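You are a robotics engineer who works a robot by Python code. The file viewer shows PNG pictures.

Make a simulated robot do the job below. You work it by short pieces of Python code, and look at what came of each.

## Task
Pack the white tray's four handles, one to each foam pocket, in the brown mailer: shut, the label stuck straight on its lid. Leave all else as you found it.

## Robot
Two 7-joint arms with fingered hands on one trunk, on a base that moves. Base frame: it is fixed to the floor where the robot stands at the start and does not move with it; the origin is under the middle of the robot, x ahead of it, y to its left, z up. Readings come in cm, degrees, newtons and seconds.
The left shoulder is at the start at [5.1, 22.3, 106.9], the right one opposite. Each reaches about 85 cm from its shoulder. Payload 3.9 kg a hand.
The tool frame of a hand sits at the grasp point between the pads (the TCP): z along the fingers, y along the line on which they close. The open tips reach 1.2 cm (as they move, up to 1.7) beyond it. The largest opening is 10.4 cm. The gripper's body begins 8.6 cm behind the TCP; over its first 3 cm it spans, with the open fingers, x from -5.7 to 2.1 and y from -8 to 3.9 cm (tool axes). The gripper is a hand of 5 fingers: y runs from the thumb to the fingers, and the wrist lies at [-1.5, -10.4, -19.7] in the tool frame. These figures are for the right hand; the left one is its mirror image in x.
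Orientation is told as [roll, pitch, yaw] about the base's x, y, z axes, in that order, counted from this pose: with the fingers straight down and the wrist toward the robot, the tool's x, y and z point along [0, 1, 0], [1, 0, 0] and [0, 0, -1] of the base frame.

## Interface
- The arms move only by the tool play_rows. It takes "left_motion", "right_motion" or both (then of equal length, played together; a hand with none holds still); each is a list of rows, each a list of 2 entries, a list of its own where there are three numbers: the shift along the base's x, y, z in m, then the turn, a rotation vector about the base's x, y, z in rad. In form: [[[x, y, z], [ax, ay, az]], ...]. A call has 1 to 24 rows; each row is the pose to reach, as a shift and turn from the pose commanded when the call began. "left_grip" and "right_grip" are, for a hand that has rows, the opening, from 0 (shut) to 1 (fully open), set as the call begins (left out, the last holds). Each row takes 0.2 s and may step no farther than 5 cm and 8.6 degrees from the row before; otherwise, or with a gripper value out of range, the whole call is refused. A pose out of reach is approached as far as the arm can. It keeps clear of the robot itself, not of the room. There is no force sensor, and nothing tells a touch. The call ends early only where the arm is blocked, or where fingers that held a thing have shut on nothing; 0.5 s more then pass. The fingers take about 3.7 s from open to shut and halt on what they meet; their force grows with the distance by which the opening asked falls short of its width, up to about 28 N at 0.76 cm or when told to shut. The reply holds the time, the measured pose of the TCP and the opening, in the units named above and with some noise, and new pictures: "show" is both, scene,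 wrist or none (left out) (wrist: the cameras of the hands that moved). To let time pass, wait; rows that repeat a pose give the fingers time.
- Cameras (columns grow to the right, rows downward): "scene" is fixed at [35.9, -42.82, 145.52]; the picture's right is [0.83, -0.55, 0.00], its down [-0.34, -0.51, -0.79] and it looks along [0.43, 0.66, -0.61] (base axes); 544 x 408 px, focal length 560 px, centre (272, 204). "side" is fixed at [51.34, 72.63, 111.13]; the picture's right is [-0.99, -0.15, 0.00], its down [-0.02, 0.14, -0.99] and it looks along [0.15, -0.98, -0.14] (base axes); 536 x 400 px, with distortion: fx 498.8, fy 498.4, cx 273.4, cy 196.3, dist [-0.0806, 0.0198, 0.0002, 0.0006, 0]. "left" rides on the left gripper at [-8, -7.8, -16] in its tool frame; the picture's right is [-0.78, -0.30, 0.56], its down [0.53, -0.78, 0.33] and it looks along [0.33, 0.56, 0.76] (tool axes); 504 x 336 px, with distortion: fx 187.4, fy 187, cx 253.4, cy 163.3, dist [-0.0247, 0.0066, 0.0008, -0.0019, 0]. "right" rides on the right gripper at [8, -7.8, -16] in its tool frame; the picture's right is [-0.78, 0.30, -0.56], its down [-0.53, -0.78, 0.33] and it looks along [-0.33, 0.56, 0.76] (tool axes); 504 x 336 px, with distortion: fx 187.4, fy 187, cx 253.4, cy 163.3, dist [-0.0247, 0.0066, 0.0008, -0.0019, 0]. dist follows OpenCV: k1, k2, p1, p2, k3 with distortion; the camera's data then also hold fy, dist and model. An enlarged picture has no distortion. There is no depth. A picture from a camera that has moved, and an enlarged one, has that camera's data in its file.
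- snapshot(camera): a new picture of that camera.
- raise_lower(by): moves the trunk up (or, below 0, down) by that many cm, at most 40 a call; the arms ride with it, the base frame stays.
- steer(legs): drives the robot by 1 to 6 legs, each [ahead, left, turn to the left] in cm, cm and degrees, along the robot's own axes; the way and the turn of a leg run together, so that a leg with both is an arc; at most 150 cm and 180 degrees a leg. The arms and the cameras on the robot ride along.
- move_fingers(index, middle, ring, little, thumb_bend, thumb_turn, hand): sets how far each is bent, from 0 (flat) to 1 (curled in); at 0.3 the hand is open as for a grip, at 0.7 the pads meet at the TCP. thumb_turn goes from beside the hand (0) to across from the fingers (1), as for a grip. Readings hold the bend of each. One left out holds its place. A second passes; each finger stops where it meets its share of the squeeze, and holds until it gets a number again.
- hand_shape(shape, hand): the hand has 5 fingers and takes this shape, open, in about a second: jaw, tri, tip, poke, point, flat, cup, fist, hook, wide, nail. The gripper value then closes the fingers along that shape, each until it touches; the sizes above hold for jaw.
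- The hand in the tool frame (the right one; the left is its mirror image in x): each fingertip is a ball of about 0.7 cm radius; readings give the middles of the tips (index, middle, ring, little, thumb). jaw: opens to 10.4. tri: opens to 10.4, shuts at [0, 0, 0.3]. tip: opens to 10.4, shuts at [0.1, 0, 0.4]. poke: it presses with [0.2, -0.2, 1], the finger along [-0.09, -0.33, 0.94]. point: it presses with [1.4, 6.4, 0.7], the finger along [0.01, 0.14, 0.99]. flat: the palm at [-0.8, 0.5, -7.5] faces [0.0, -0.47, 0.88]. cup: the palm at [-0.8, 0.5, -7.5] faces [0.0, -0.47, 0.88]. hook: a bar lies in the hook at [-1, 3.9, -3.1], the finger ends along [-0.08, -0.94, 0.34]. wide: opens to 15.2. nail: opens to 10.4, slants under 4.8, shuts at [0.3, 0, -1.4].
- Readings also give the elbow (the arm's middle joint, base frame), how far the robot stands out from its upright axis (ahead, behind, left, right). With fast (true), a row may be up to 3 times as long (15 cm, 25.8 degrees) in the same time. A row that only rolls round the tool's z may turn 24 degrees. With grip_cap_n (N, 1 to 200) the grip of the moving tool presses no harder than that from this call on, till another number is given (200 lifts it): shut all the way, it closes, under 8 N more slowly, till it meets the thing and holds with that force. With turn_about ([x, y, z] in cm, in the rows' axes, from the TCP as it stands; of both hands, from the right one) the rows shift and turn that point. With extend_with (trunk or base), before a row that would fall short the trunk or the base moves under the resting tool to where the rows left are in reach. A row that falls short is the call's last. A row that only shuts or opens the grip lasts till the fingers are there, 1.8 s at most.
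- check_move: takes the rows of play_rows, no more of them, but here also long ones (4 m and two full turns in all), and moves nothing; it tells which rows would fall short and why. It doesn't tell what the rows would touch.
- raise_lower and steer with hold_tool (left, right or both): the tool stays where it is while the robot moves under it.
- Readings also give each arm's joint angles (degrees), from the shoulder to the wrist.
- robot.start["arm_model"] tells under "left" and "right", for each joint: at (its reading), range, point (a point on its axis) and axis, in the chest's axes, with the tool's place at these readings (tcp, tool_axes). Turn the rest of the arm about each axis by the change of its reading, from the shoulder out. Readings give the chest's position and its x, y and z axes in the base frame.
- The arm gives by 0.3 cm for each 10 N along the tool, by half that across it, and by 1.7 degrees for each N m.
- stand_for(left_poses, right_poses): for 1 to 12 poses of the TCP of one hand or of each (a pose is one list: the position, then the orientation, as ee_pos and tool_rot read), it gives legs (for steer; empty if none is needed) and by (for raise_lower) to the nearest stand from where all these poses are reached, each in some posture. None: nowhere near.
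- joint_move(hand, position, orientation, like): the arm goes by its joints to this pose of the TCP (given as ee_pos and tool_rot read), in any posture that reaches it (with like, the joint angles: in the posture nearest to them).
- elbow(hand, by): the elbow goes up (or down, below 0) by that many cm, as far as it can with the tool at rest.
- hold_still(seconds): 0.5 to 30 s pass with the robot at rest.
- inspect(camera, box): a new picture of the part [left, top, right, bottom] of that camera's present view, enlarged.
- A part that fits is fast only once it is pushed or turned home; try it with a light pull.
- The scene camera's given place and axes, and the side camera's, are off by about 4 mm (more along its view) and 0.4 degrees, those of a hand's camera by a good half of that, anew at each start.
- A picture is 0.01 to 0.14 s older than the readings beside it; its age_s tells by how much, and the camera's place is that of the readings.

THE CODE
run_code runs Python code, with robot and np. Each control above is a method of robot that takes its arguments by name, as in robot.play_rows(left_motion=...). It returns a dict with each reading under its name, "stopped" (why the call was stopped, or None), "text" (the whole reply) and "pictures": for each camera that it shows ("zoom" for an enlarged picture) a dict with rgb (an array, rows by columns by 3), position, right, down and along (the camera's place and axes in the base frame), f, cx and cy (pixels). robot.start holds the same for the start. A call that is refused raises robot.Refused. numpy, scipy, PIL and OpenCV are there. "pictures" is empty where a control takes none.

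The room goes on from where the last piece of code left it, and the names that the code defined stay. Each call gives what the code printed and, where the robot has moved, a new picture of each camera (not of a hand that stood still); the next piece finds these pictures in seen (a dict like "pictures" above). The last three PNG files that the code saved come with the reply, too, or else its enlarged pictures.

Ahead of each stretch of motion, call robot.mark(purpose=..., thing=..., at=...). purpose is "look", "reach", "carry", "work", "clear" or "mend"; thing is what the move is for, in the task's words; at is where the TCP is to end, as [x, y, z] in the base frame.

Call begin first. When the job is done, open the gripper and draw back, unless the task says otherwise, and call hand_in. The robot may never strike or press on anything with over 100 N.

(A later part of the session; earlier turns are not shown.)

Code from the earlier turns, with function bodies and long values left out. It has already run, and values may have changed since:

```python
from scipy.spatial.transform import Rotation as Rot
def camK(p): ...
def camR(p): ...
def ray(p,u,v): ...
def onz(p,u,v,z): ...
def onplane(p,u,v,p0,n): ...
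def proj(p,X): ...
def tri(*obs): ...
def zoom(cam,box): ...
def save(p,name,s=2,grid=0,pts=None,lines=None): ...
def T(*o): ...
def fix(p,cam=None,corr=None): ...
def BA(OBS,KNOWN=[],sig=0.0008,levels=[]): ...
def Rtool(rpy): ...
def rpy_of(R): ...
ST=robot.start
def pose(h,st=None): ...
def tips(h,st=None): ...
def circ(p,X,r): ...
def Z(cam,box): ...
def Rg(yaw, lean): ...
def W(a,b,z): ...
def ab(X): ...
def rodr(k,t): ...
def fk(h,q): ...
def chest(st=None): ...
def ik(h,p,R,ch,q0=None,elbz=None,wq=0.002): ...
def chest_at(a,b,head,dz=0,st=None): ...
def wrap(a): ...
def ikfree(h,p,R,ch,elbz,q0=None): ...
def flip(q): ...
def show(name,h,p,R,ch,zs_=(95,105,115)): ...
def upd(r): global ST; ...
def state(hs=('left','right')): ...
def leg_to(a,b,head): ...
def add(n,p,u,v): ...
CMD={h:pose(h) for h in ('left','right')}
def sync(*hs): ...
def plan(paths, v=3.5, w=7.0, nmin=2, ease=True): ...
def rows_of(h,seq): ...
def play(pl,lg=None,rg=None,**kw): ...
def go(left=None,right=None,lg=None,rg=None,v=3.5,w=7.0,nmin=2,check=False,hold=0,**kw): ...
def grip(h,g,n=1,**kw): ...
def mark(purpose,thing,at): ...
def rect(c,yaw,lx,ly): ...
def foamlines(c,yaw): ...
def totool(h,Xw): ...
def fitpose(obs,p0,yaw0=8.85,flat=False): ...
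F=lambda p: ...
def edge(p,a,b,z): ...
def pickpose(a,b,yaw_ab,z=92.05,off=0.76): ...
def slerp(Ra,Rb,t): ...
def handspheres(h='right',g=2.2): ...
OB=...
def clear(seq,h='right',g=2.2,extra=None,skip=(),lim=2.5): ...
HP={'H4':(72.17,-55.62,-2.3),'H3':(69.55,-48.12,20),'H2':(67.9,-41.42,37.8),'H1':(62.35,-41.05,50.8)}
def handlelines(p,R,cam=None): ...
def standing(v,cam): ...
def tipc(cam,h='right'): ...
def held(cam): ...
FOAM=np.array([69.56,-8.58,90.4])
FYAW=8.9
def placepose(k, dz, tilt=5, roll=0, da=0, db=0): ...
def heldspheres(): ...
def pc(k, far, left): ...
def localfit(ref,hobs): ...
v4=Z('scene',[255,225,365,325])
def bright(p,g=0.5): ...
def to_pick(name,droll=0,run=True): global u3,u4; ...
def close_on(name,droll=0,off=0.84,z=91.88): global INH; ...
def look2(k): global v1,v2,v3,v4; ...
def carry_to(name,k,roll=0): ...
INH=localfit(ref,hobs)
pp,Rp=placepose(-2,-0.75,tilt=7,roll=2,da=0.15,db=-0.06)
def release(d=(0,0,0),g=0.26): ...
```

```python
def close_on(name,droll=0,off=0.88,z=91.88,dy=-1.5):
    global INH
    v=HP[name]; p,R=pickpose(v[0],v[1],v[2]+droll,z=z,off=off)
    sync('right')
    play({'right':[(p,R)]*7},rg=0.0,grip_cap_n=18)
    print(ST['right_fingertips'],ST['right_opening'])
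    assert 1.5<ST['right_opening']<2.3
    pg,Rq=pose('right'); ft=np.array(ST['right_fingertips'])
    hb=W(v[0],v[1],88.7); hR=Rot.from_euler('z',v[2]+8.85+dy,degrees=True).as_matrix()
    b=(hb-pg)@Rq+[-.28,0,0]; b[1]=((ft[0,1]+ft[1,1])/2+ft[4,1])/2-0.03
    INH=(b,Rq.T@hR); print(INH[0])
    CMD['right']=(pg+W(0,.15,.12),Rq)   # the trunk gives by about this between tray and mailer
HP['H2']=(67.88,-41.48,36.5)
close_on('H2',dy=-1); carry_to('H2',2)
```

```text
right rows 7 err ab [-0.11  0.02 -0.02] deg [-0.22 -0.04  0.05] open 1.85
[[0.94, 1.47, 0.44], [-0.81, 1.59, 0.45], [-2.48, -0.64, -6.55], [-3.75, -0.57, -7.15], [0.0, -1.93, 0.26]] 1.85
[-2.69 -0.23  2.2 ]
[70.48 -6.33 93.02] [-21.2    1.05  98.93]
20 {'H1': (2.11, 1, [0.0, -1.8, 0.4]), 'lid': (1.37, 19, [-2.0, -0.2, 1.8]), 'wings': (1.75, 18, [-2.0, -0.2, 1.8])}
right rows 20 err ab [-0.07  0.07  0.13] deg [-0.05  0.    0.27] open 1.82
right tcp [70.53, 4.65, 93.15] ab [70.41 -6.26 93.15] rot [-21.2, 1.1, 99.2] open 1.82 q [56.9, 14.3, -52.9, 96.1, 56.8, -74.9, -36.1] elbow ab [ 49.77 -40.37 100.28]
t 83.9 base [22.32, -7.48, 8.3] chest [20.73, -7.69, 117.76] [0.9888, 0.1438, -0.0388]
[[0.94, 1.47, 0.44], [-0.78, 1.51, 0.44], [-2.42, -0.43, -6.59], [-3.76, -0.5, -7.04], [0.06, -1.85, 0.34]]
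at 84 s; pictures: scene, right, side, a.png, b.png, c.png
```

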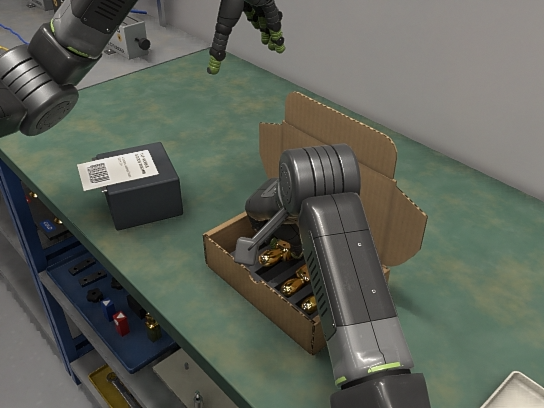

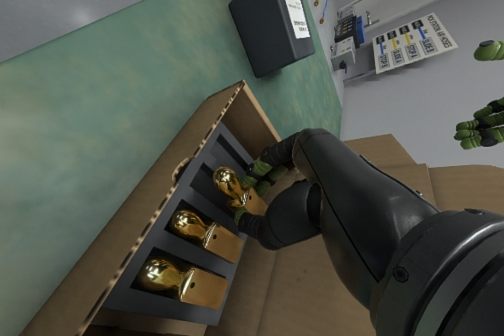

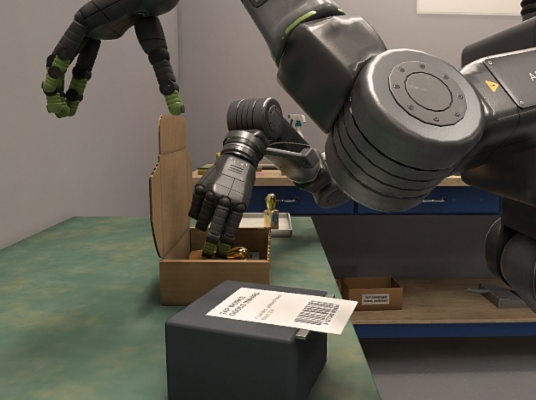

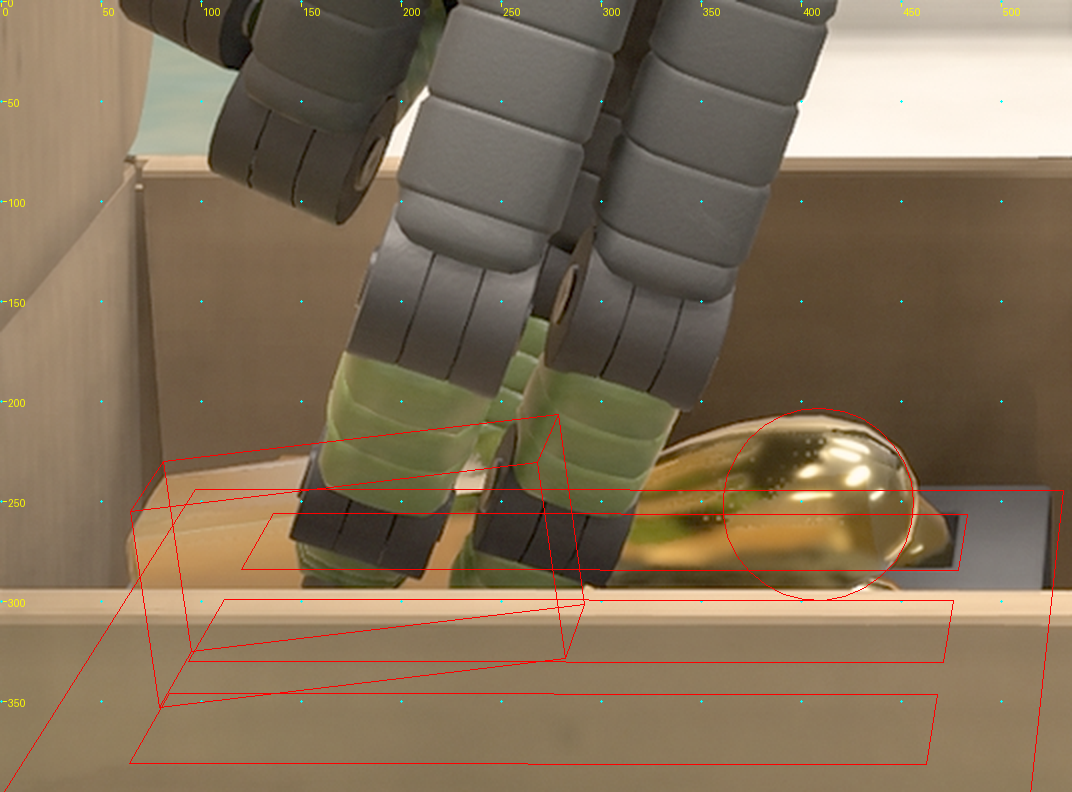

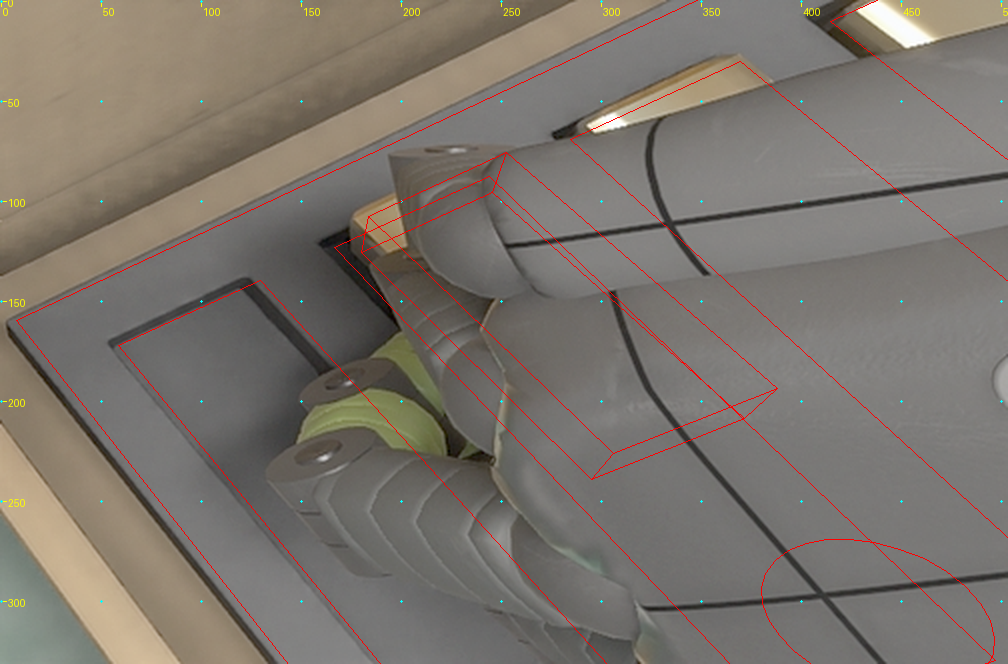

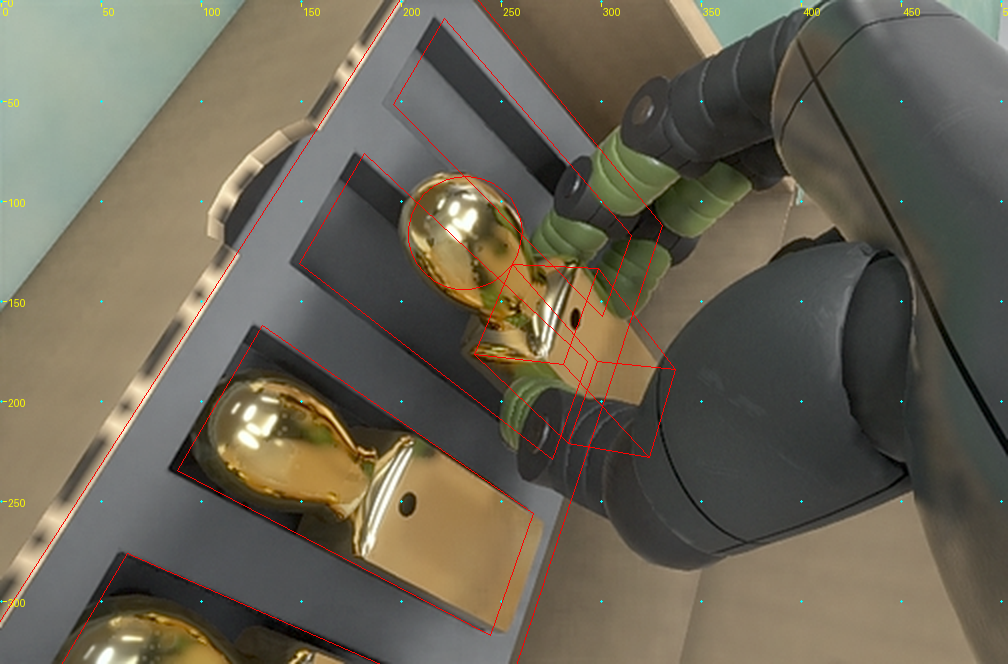

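```python
sync('right')
pp,Rp=placepose(2,-0.68,tilt=7,roll=0,da=0.19,db=-0.03)
print(ab(pp),ab(pp)-ab(CMD['right'][0]))
go(right=[(np.r_[pp[:2],CMD['right'][0][2]-.3],Rp),(pp,Rp)],v=.6)
print(ST['right_fingertips']); look2(2)
```

```text
[70.53 -6.36 91.89] [ 0.12 -0.1  -1.26]
right rows 4 err ab [ 0.04 -0.11  0.2 ] deg [ 0.25  0.   -0.23] open 1.83
[[0.94, 1.47, 0.44], [-0.81, 1.51, 0.31], [-2.42, -0.43, -6.59], [-3.76, -0.5, -7.04], [0.0, -1.88, 0.26]]
at 85 s; pictures: scene, right, side, a.png, b.png, c.png
```

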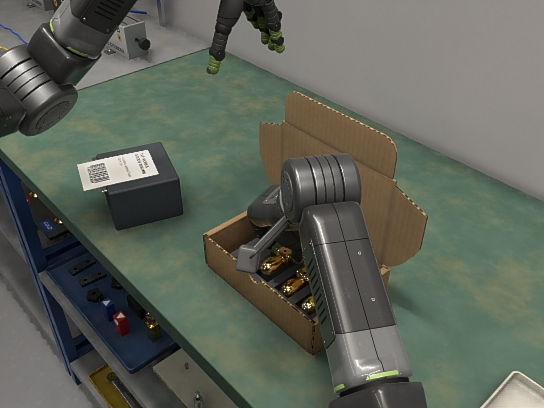

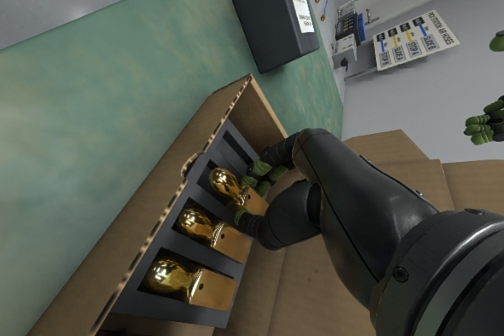

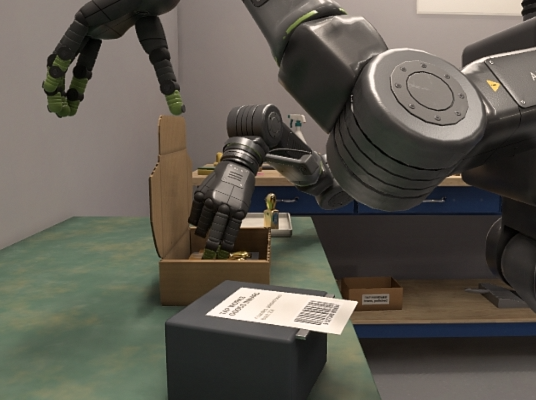

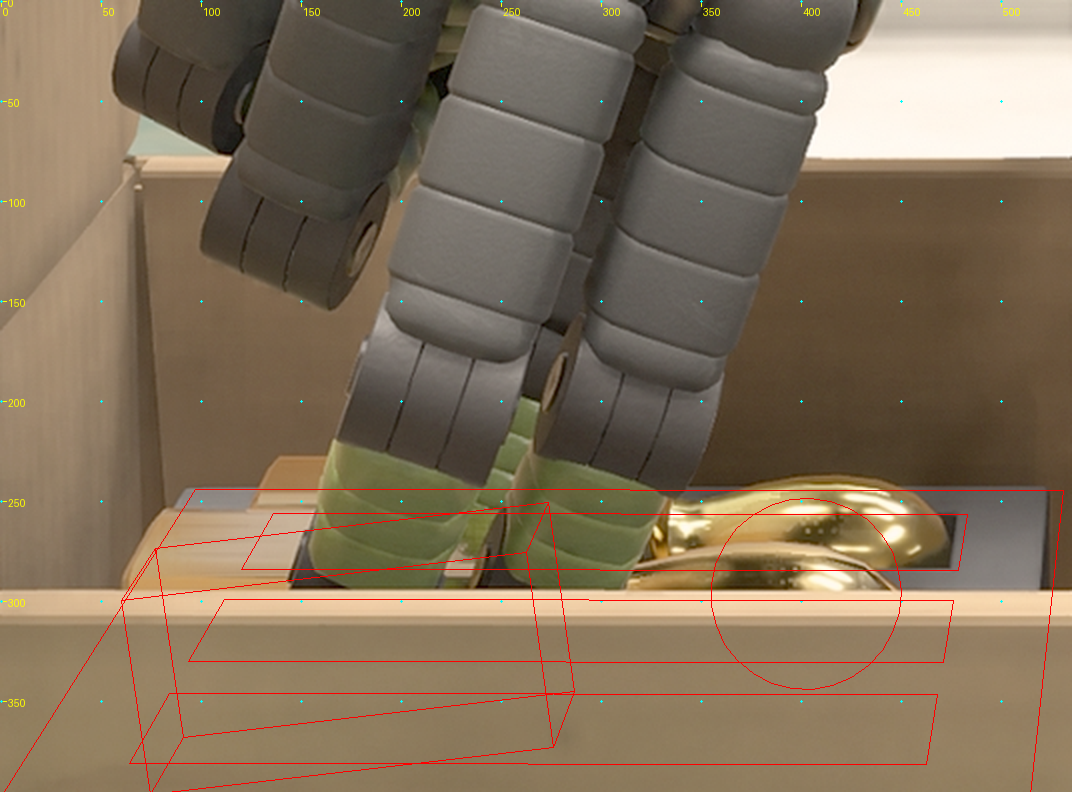

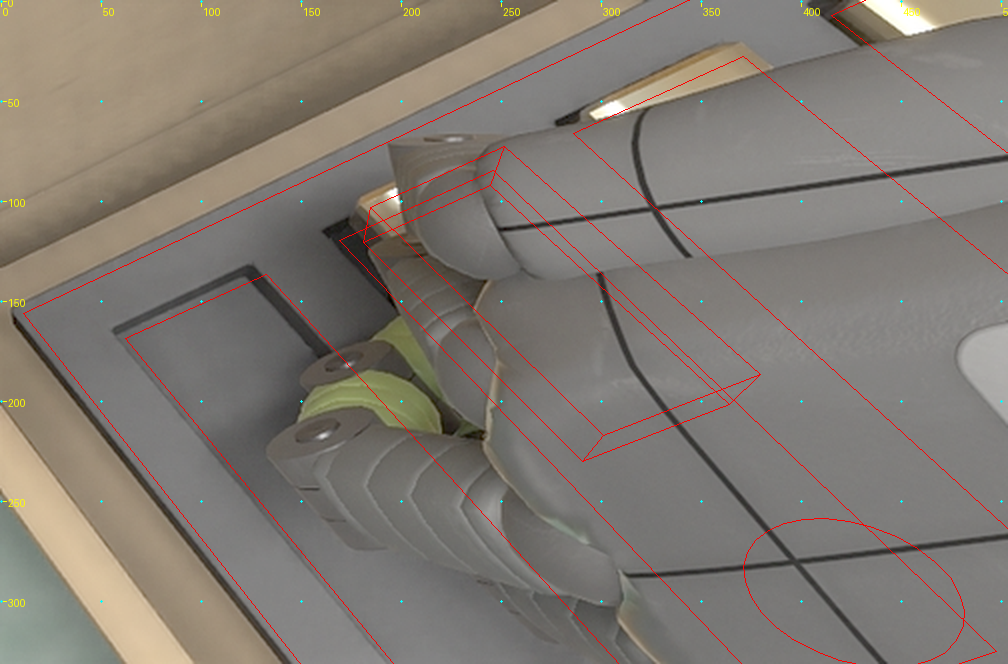

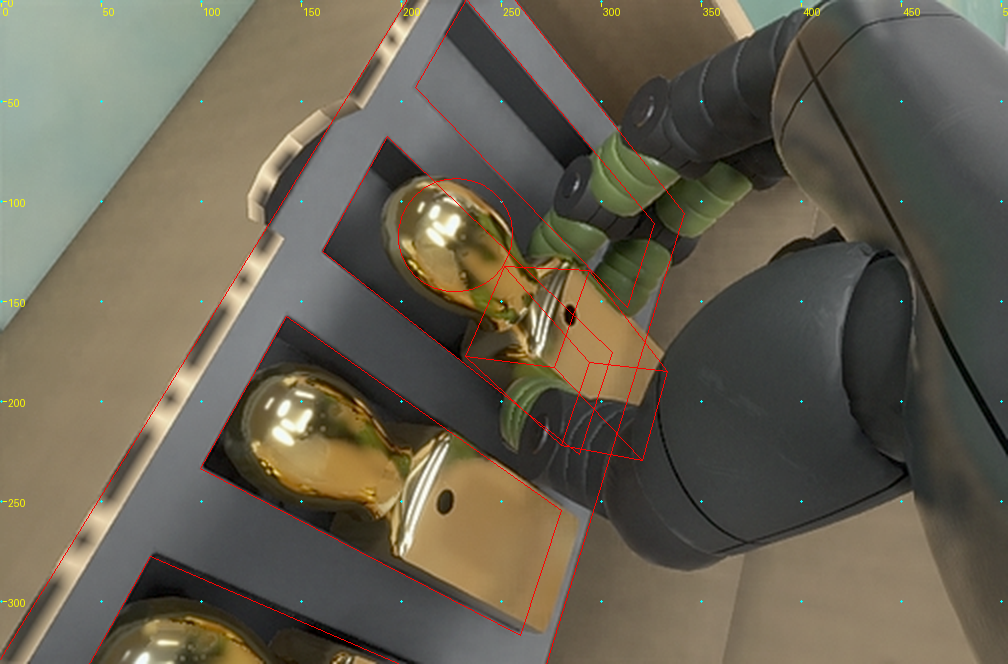

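```python
c0=onz(v3,321/2,228/2,90.4); c1=onz(v3,355/2,203/2,92.35); print(ab(c1-c0))
p,R=CMD['right']
go(right=[(p+W(-.05,.24,.03),R)],nmin=2)
print(ST['right_fingertips']); look2(2)
```

```text
[-0.06 -0.29  1.95]
right rows 2 err ab [ 0.05 -0.25  0.01] deg [ 0.15  0.   -0.33] open 1.84
[[0.94, 1.47, 0.44], [-0.81, 1.51, 0.31], [-2.42, -0.43, -6.59], [-3.76, -0.5, -7.04], [0.0, -1.88, 0.26]]
at 86 s; pictures: scene, side, a.png, b.png, c.png
```

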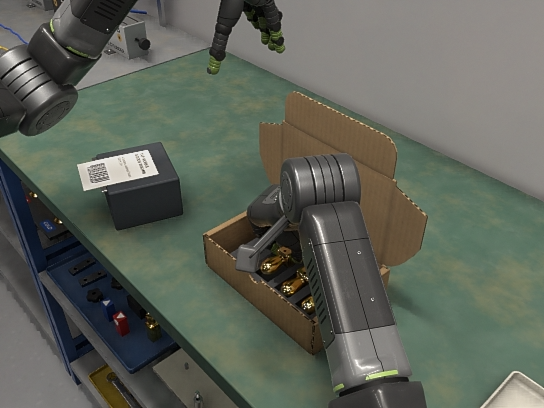

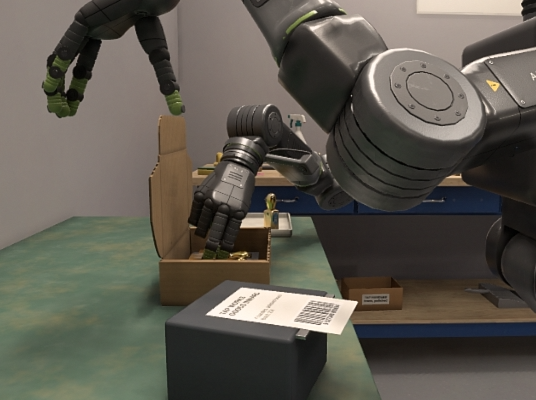

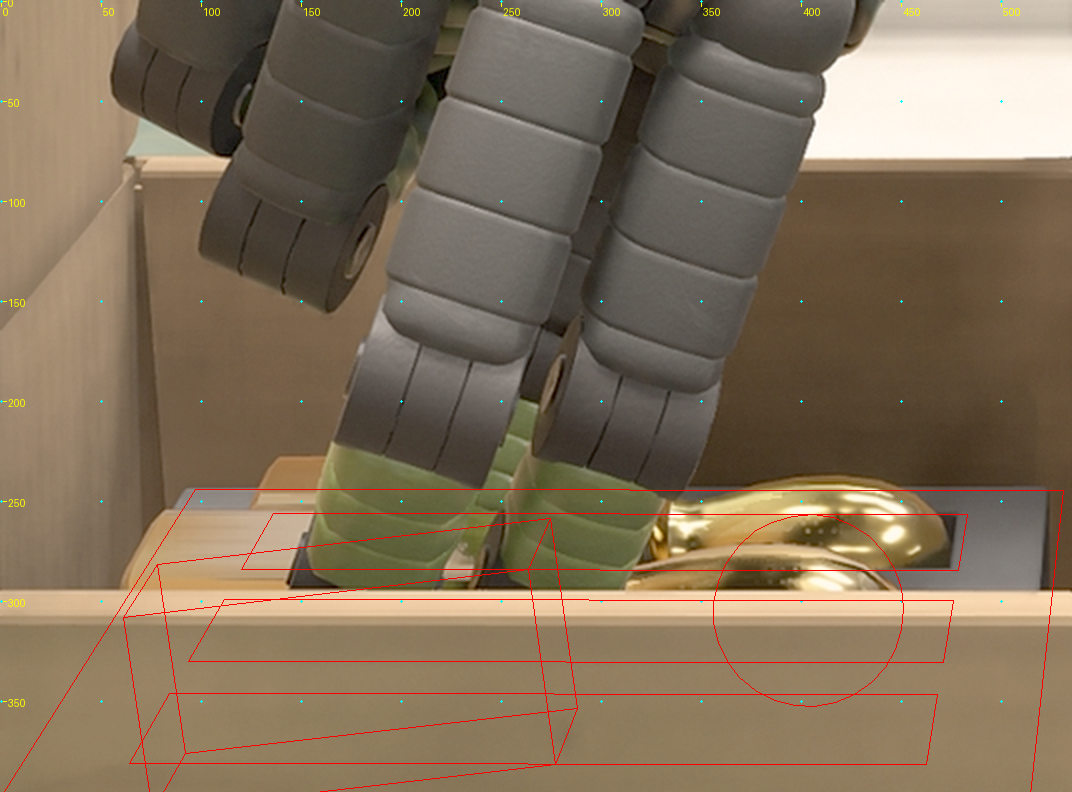

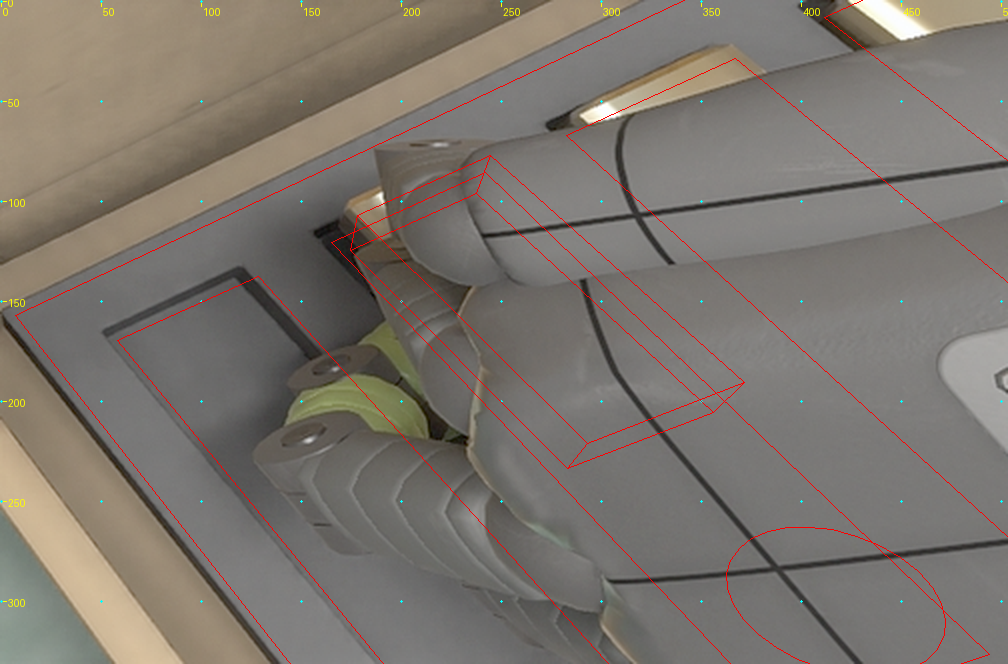

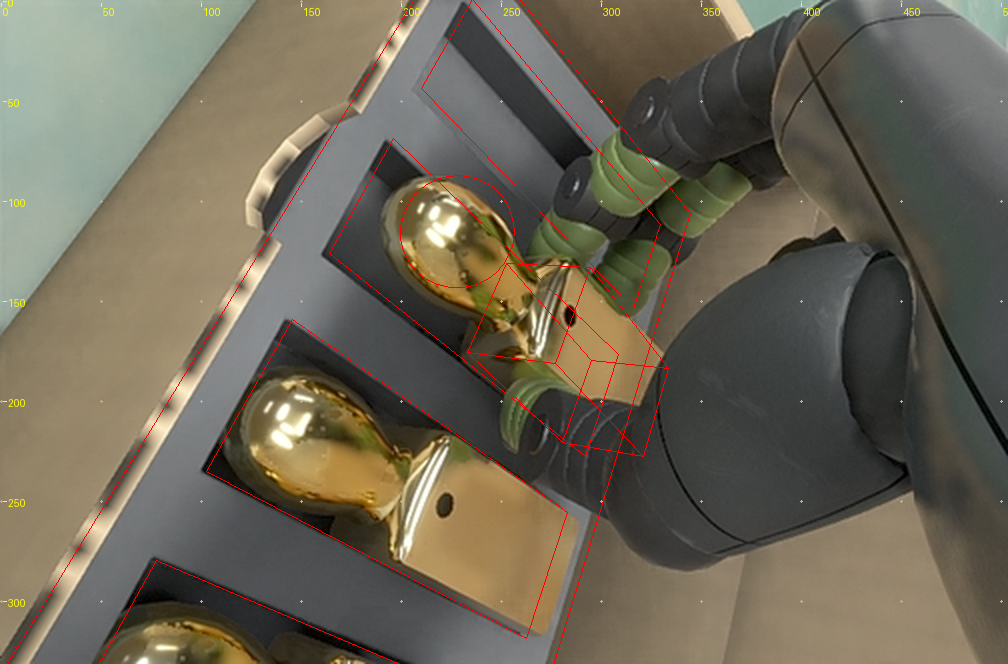

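```python
p,R=CMD['right']
go(right=[(p+W(-.22,0,.3),R),(p+W(-.22,0,-.12),R)],nmin=4)
print(ST['right_fingertips'],ab(pose('right')[0])); look2(2)
```

```text
right rows 4 err ab [ 0.   -0.03  0.1 ] deg [ 0.35  0.2  -0.33] open 1.84
[[0.94, 1.47, 0.44], [-0.94, 1.5, 0.35], [-2.42, -0.43, -6.59], [-3.76, -0.5, -7.04], [0.0, -1.88, 0.26]] [70.26 -6.15 91.9 ]
at 87 s; pictures: scene, side, a.png, b.png, c.png
```

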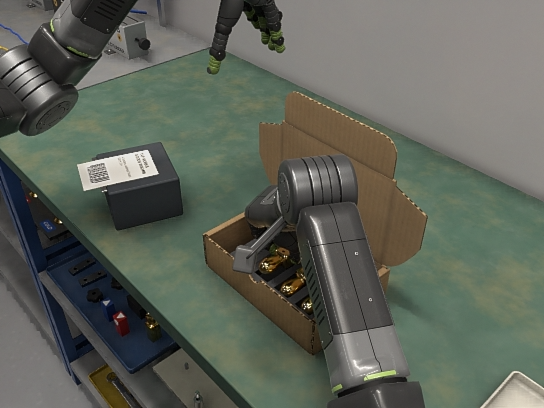

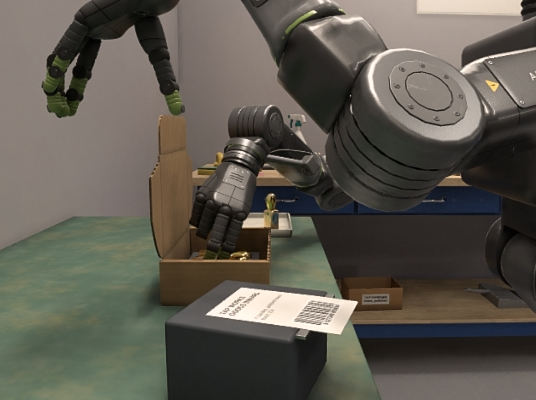

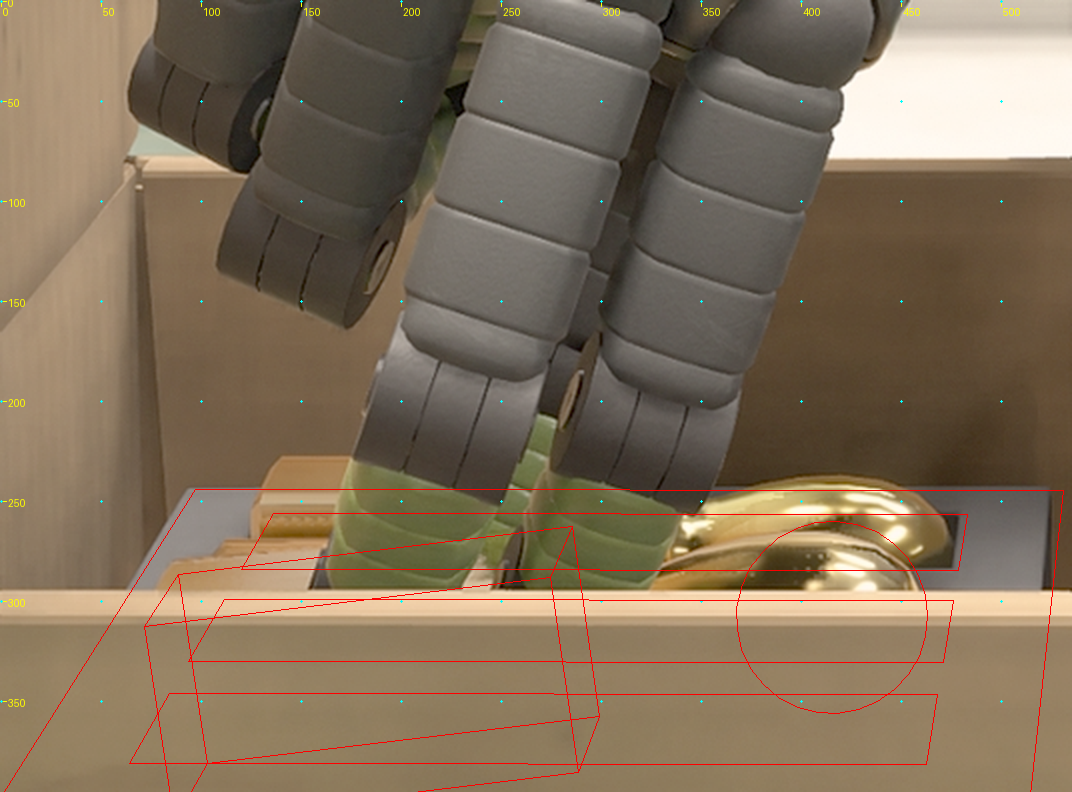

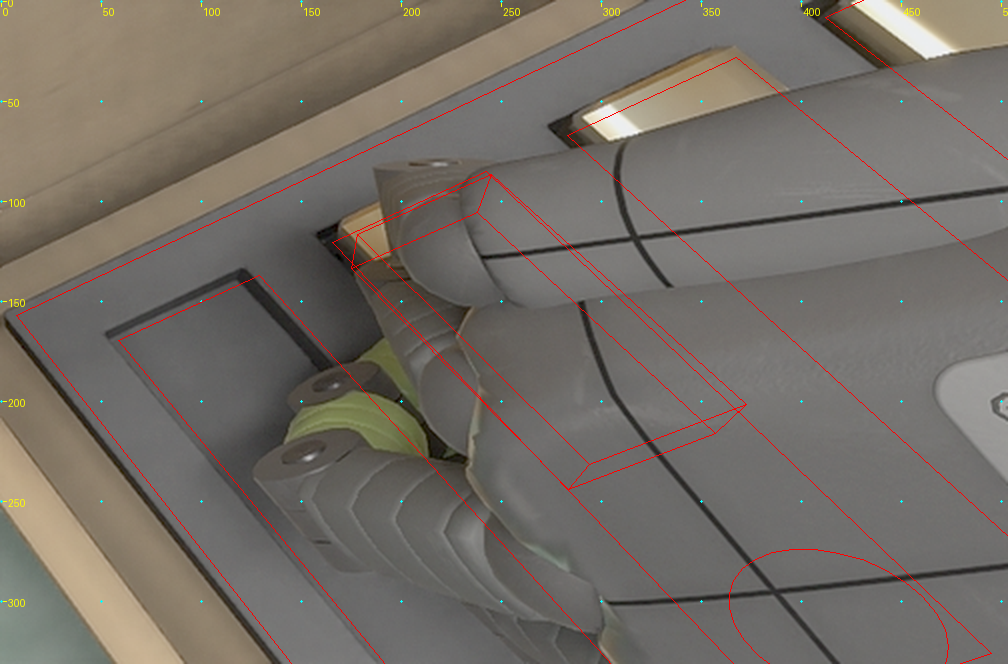

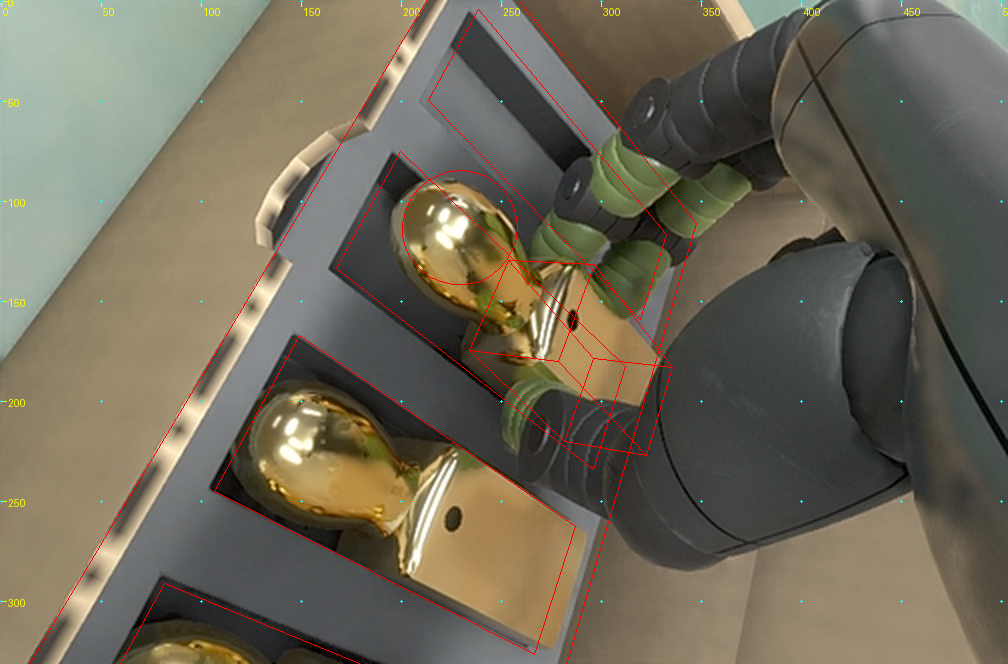

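```python
p,R=CMD['right']
play({'right':[(p+W(.2,-.08,0),R)]})
release(g=0.24)
```

```text
right rows 1 err ab [-0.17  0.02  0.09] deg [ 0.55  0.4  -0.03] open 1.84
[70.29 -6.18 91.89]
right rows 4 err ab [-0.02 -0.05 -0.02] deg [ 0.35  0.1  -0.13] open 2.52
at 88 s; pictures: scene, right, side, a.png, b.png
```

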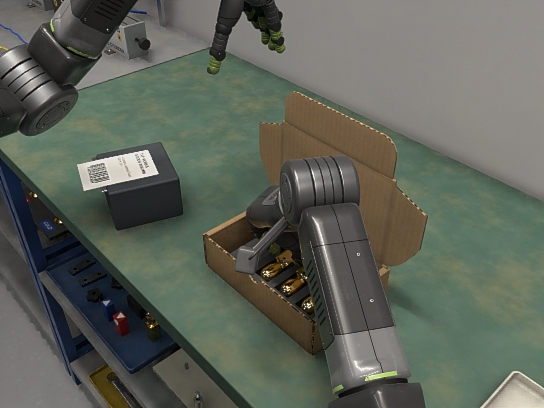

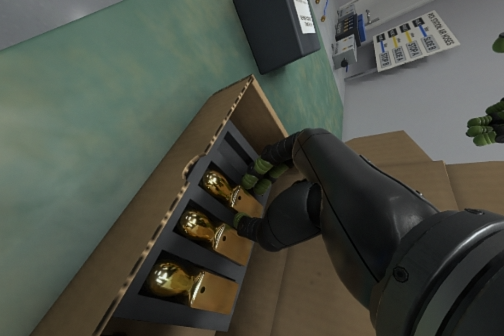

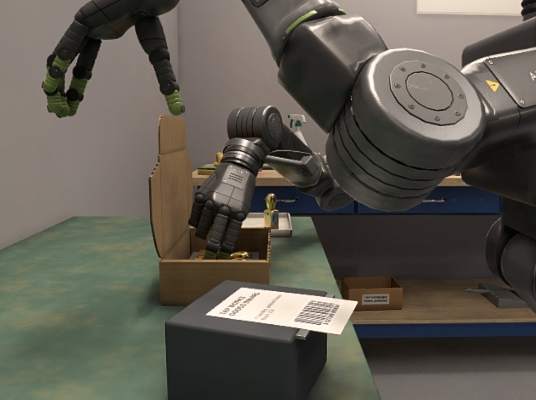

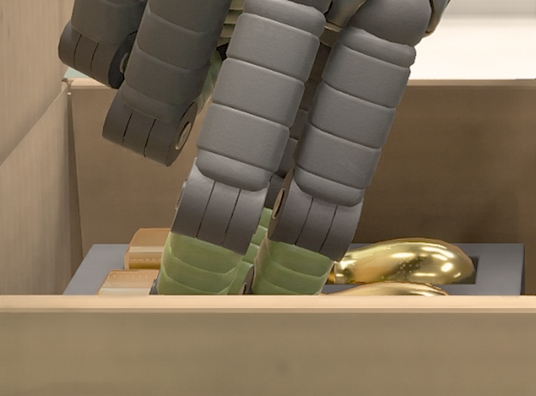

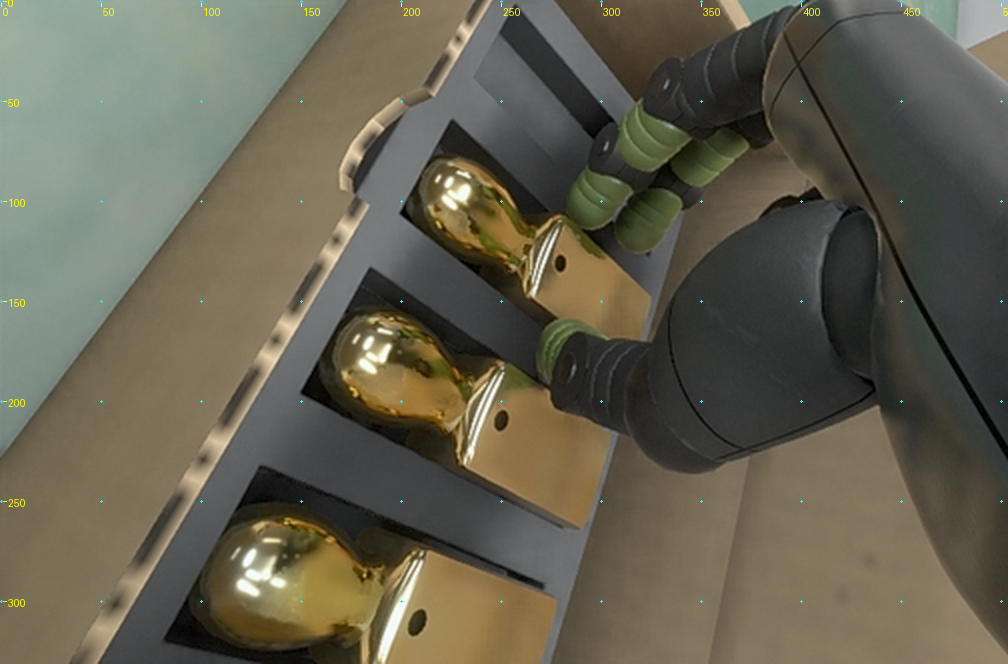

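```python
HP['H1']=(62.35,-41.1,50.5)
to_pick('H1',droll=-5)
```

```text
right rows 3 err ab [-0.   -0.1  -0.05] deg [ 0.05  0.   -0.23] open 2.57
17 {'lid': (2.21, 4, [-4.5, 2.2, -4.7]), 'wings': (2.26, 4, [-4.5, 2.2, -4.7])}
own clearance 1.1507653675568412
right rows 17 err ab [ 0.1   0.04 -0.17] deg [ 0.14  0.28 -0.15] open 4.85
right tcp [68.69, -31.44, 91.78] ab [ 63.04 -41.63  91.78] rot [62.3, 0.1, 54.2] open 4.85 q [40.0, 44.6, -20.9, 59.5, 115.5, -103.3, -20.5] elbow ab [ 38.87 -55.81  99.92]
t 94.1 base [22.32, -7.48, 8.3] chest [20.6, -7.79, 117.8] [0.9888, 0.1439, -0.0385]
at 94 s; pictures: scene, right, side, a.png, b.png, c.png
```

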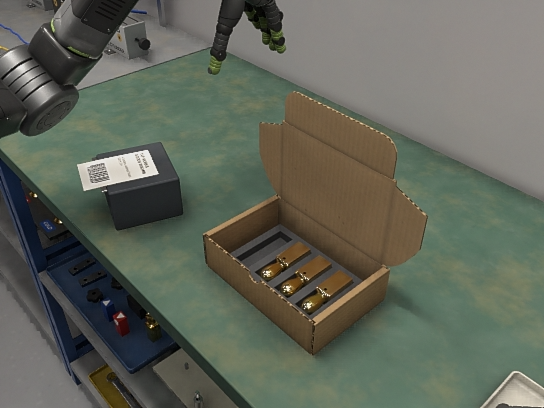

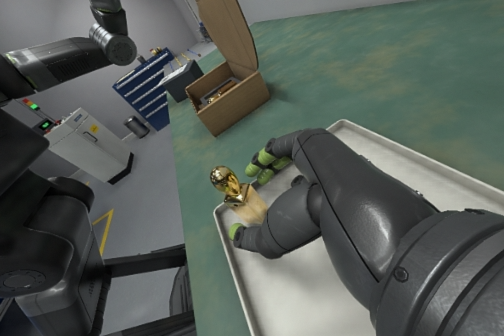

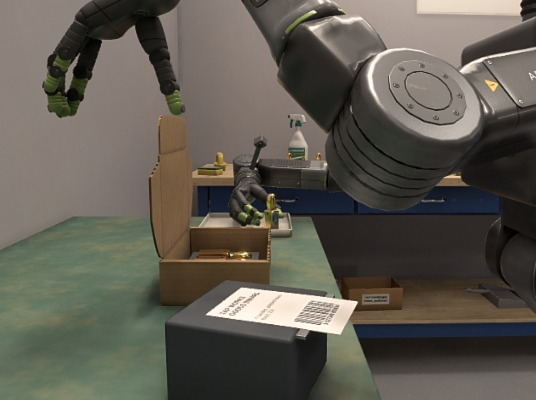

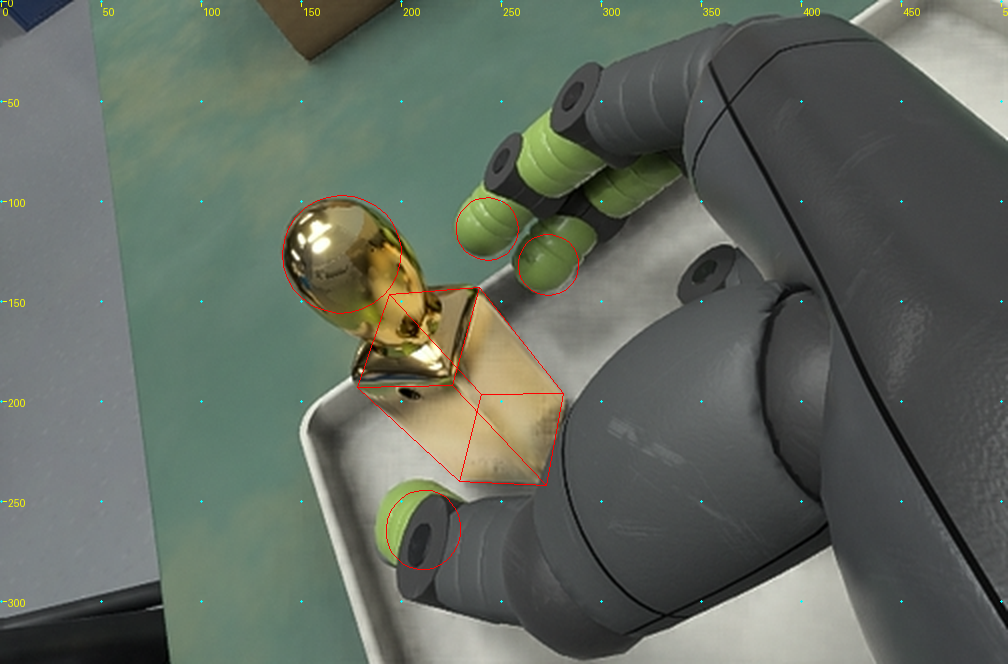

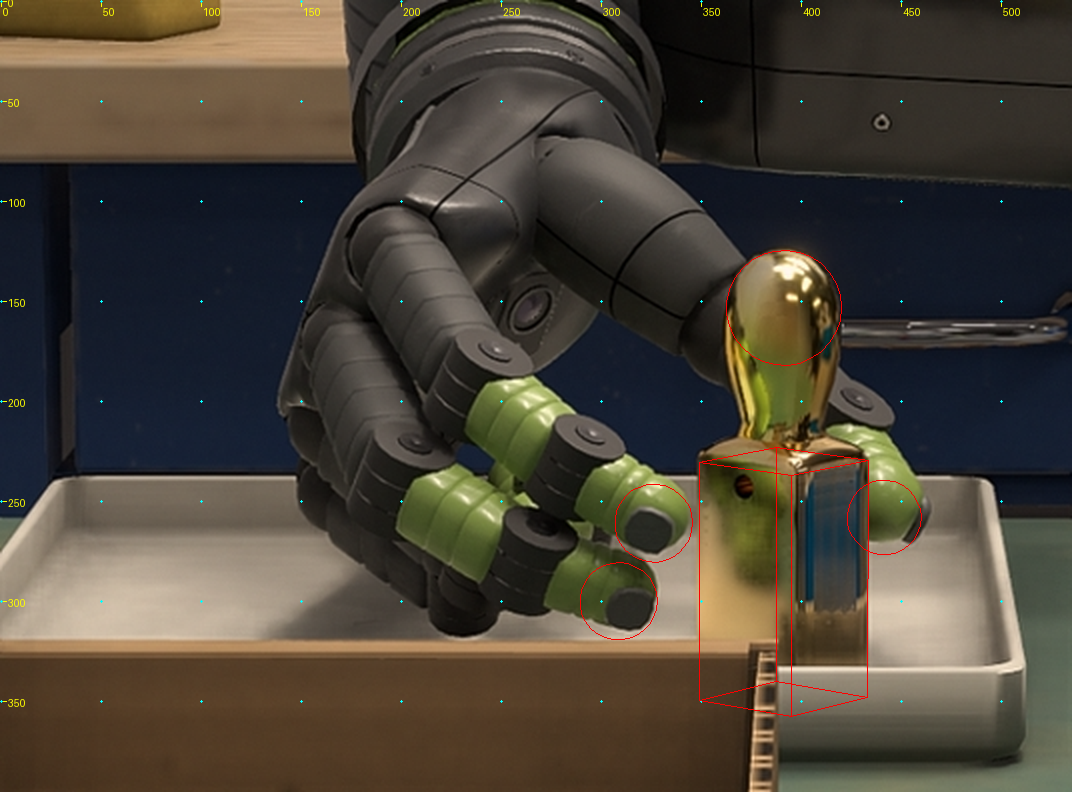

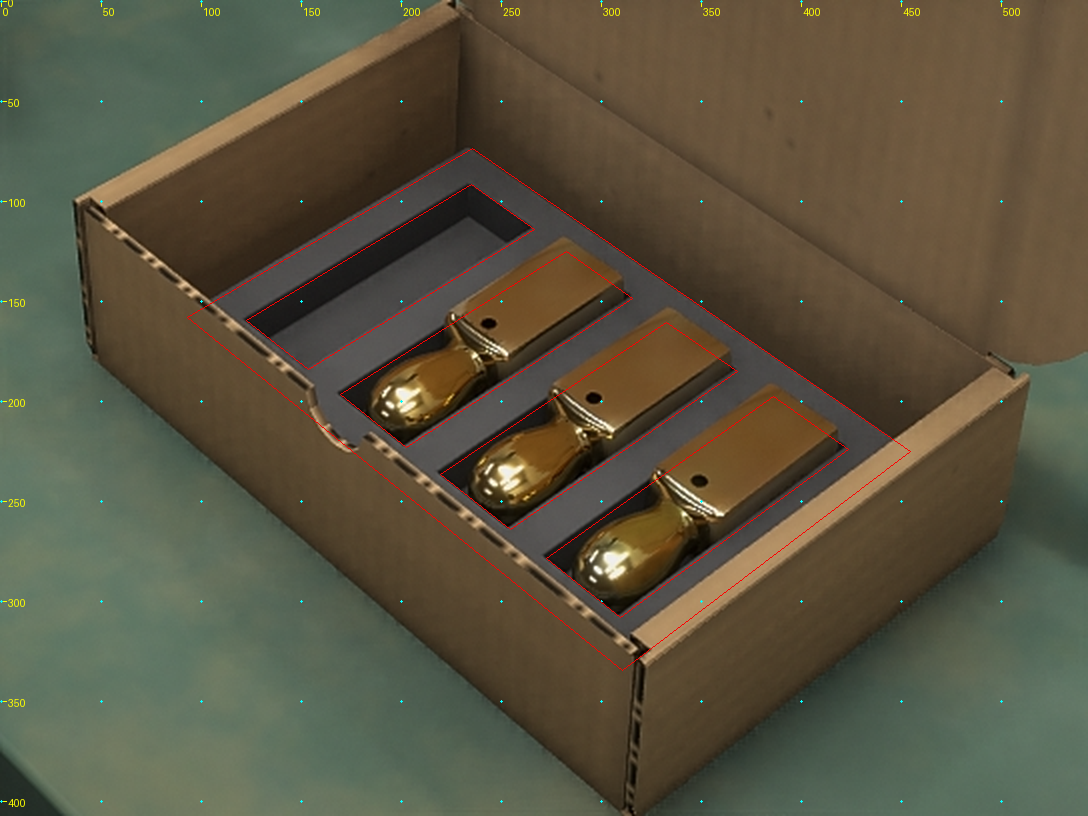

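```python
_hs=handspheres
def handspheres(h='right',g=2.2):
    S=_hs(h,g); t=(g-2.2)/8
    S[7,1]=2.85+2.9*t; S[8,1]=3.85+2.5*t; S[9,1]=3.35+2.7*t; S[10,1]=2.3; S[4,1]=2.0
    return S
def carry_to(name,k,roll=0,da=0.0,db=0.0):
    p0,R0_=CMD['right']
    pp,Rp=placepose(k,0.5,tilt=7,roll=roll,da=da,db=db)
    print(ab(pp),rpy_of(Rp))
    a0=ab(p0); a1=ab(pp)
    path=[(p0+[0,0,4.0],R0_),(W(64,a0[1]+6,101),slerp(R0_,Rp,.25)),(W(67,a1[1]-8,100.5),slerp(R0_,Rp,.85)),(pp+W(-.6,-.4,4.0),Rp),(pp,Rp)]
    pl=plan({'right':path},v=3.0)
    c=clear(pl['right'],g=2,extra=heldspheres(),skip=(name,'table')); print(len(pl['right']),c)
    assert all(v[0]>(0.6 if n!='wallL' else 0.0) for n,v in c.items())
    mark('carry','handle',placepose(k,-.6)[0])
    play(pl); del OB[name]
    state(['right']); print(ST['right_fingertips'])
close_on('H1',droll=-5,dy=0); carry_to('H1',6,roll=4.5,da=-0.03,db=-0.03)
def look3():
    global v4
    look2(6)
    v4=Z('scene',[215,195,325,295]); save(bright(v4,.7),'a.png',2,50,lines=held(v4)+foamlines(W(*FOAM),FYAW))
look3()
```

```text
right rows 7 err ab [ 0.02 -0.    0.  ] deg [ 0.21 -0.35 -0.15] open 1.71
[[0.91, 1.39, 0.46], [-0.83, 1.42, 0.33], [-2.46, -0.65, -5.96], [-3.66, -0.79, -6.47], [-0.03, -1.72, 0.29]] 1.71
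[-2.66 -0.19  2.29]
[70.3  -2.58 93.2 ] [-21.07  -9.63  98.12]
20 {'wallL': (0.67, 19, [-1.0, 2.8, -0.8]), 'lid': (1.54, 19, [-2.0, -0.2, 1.9]), 'wings': (1.91, 18, [-2.0, -0.2, 1.9])}
right rows 20 err ab [-0.04 -0.23 -0.09] deg [-0.23 -0.03 -0.12] open 1.55
right tcp [69.85, 8.04, 93.11] ab [70.26 -2.8  93.11] rot [-21.1, -9.4, 98.0] open 1.55 q [53.1, 13.3, -51.6, 95.7, 57.4, -65.2, -35.4] elbow ab [ 48.39 -39.34  98.29]
t 101.0 base [22.32, -7.48, 8.3] chest [20.66, -7.61, 117.91] [0.9889, 0.1438, -0.0386]
[[0.96, 1.28, 0.4], [-0.79, 1.38, 0.34], [-2.53, -0.37, -6.58], [-3.7, -0.43, -7.17], [-0.01, -1.8, 0.29]]
at 101 s; pictures: scene, right, side, b.png, c.png, a.png
```

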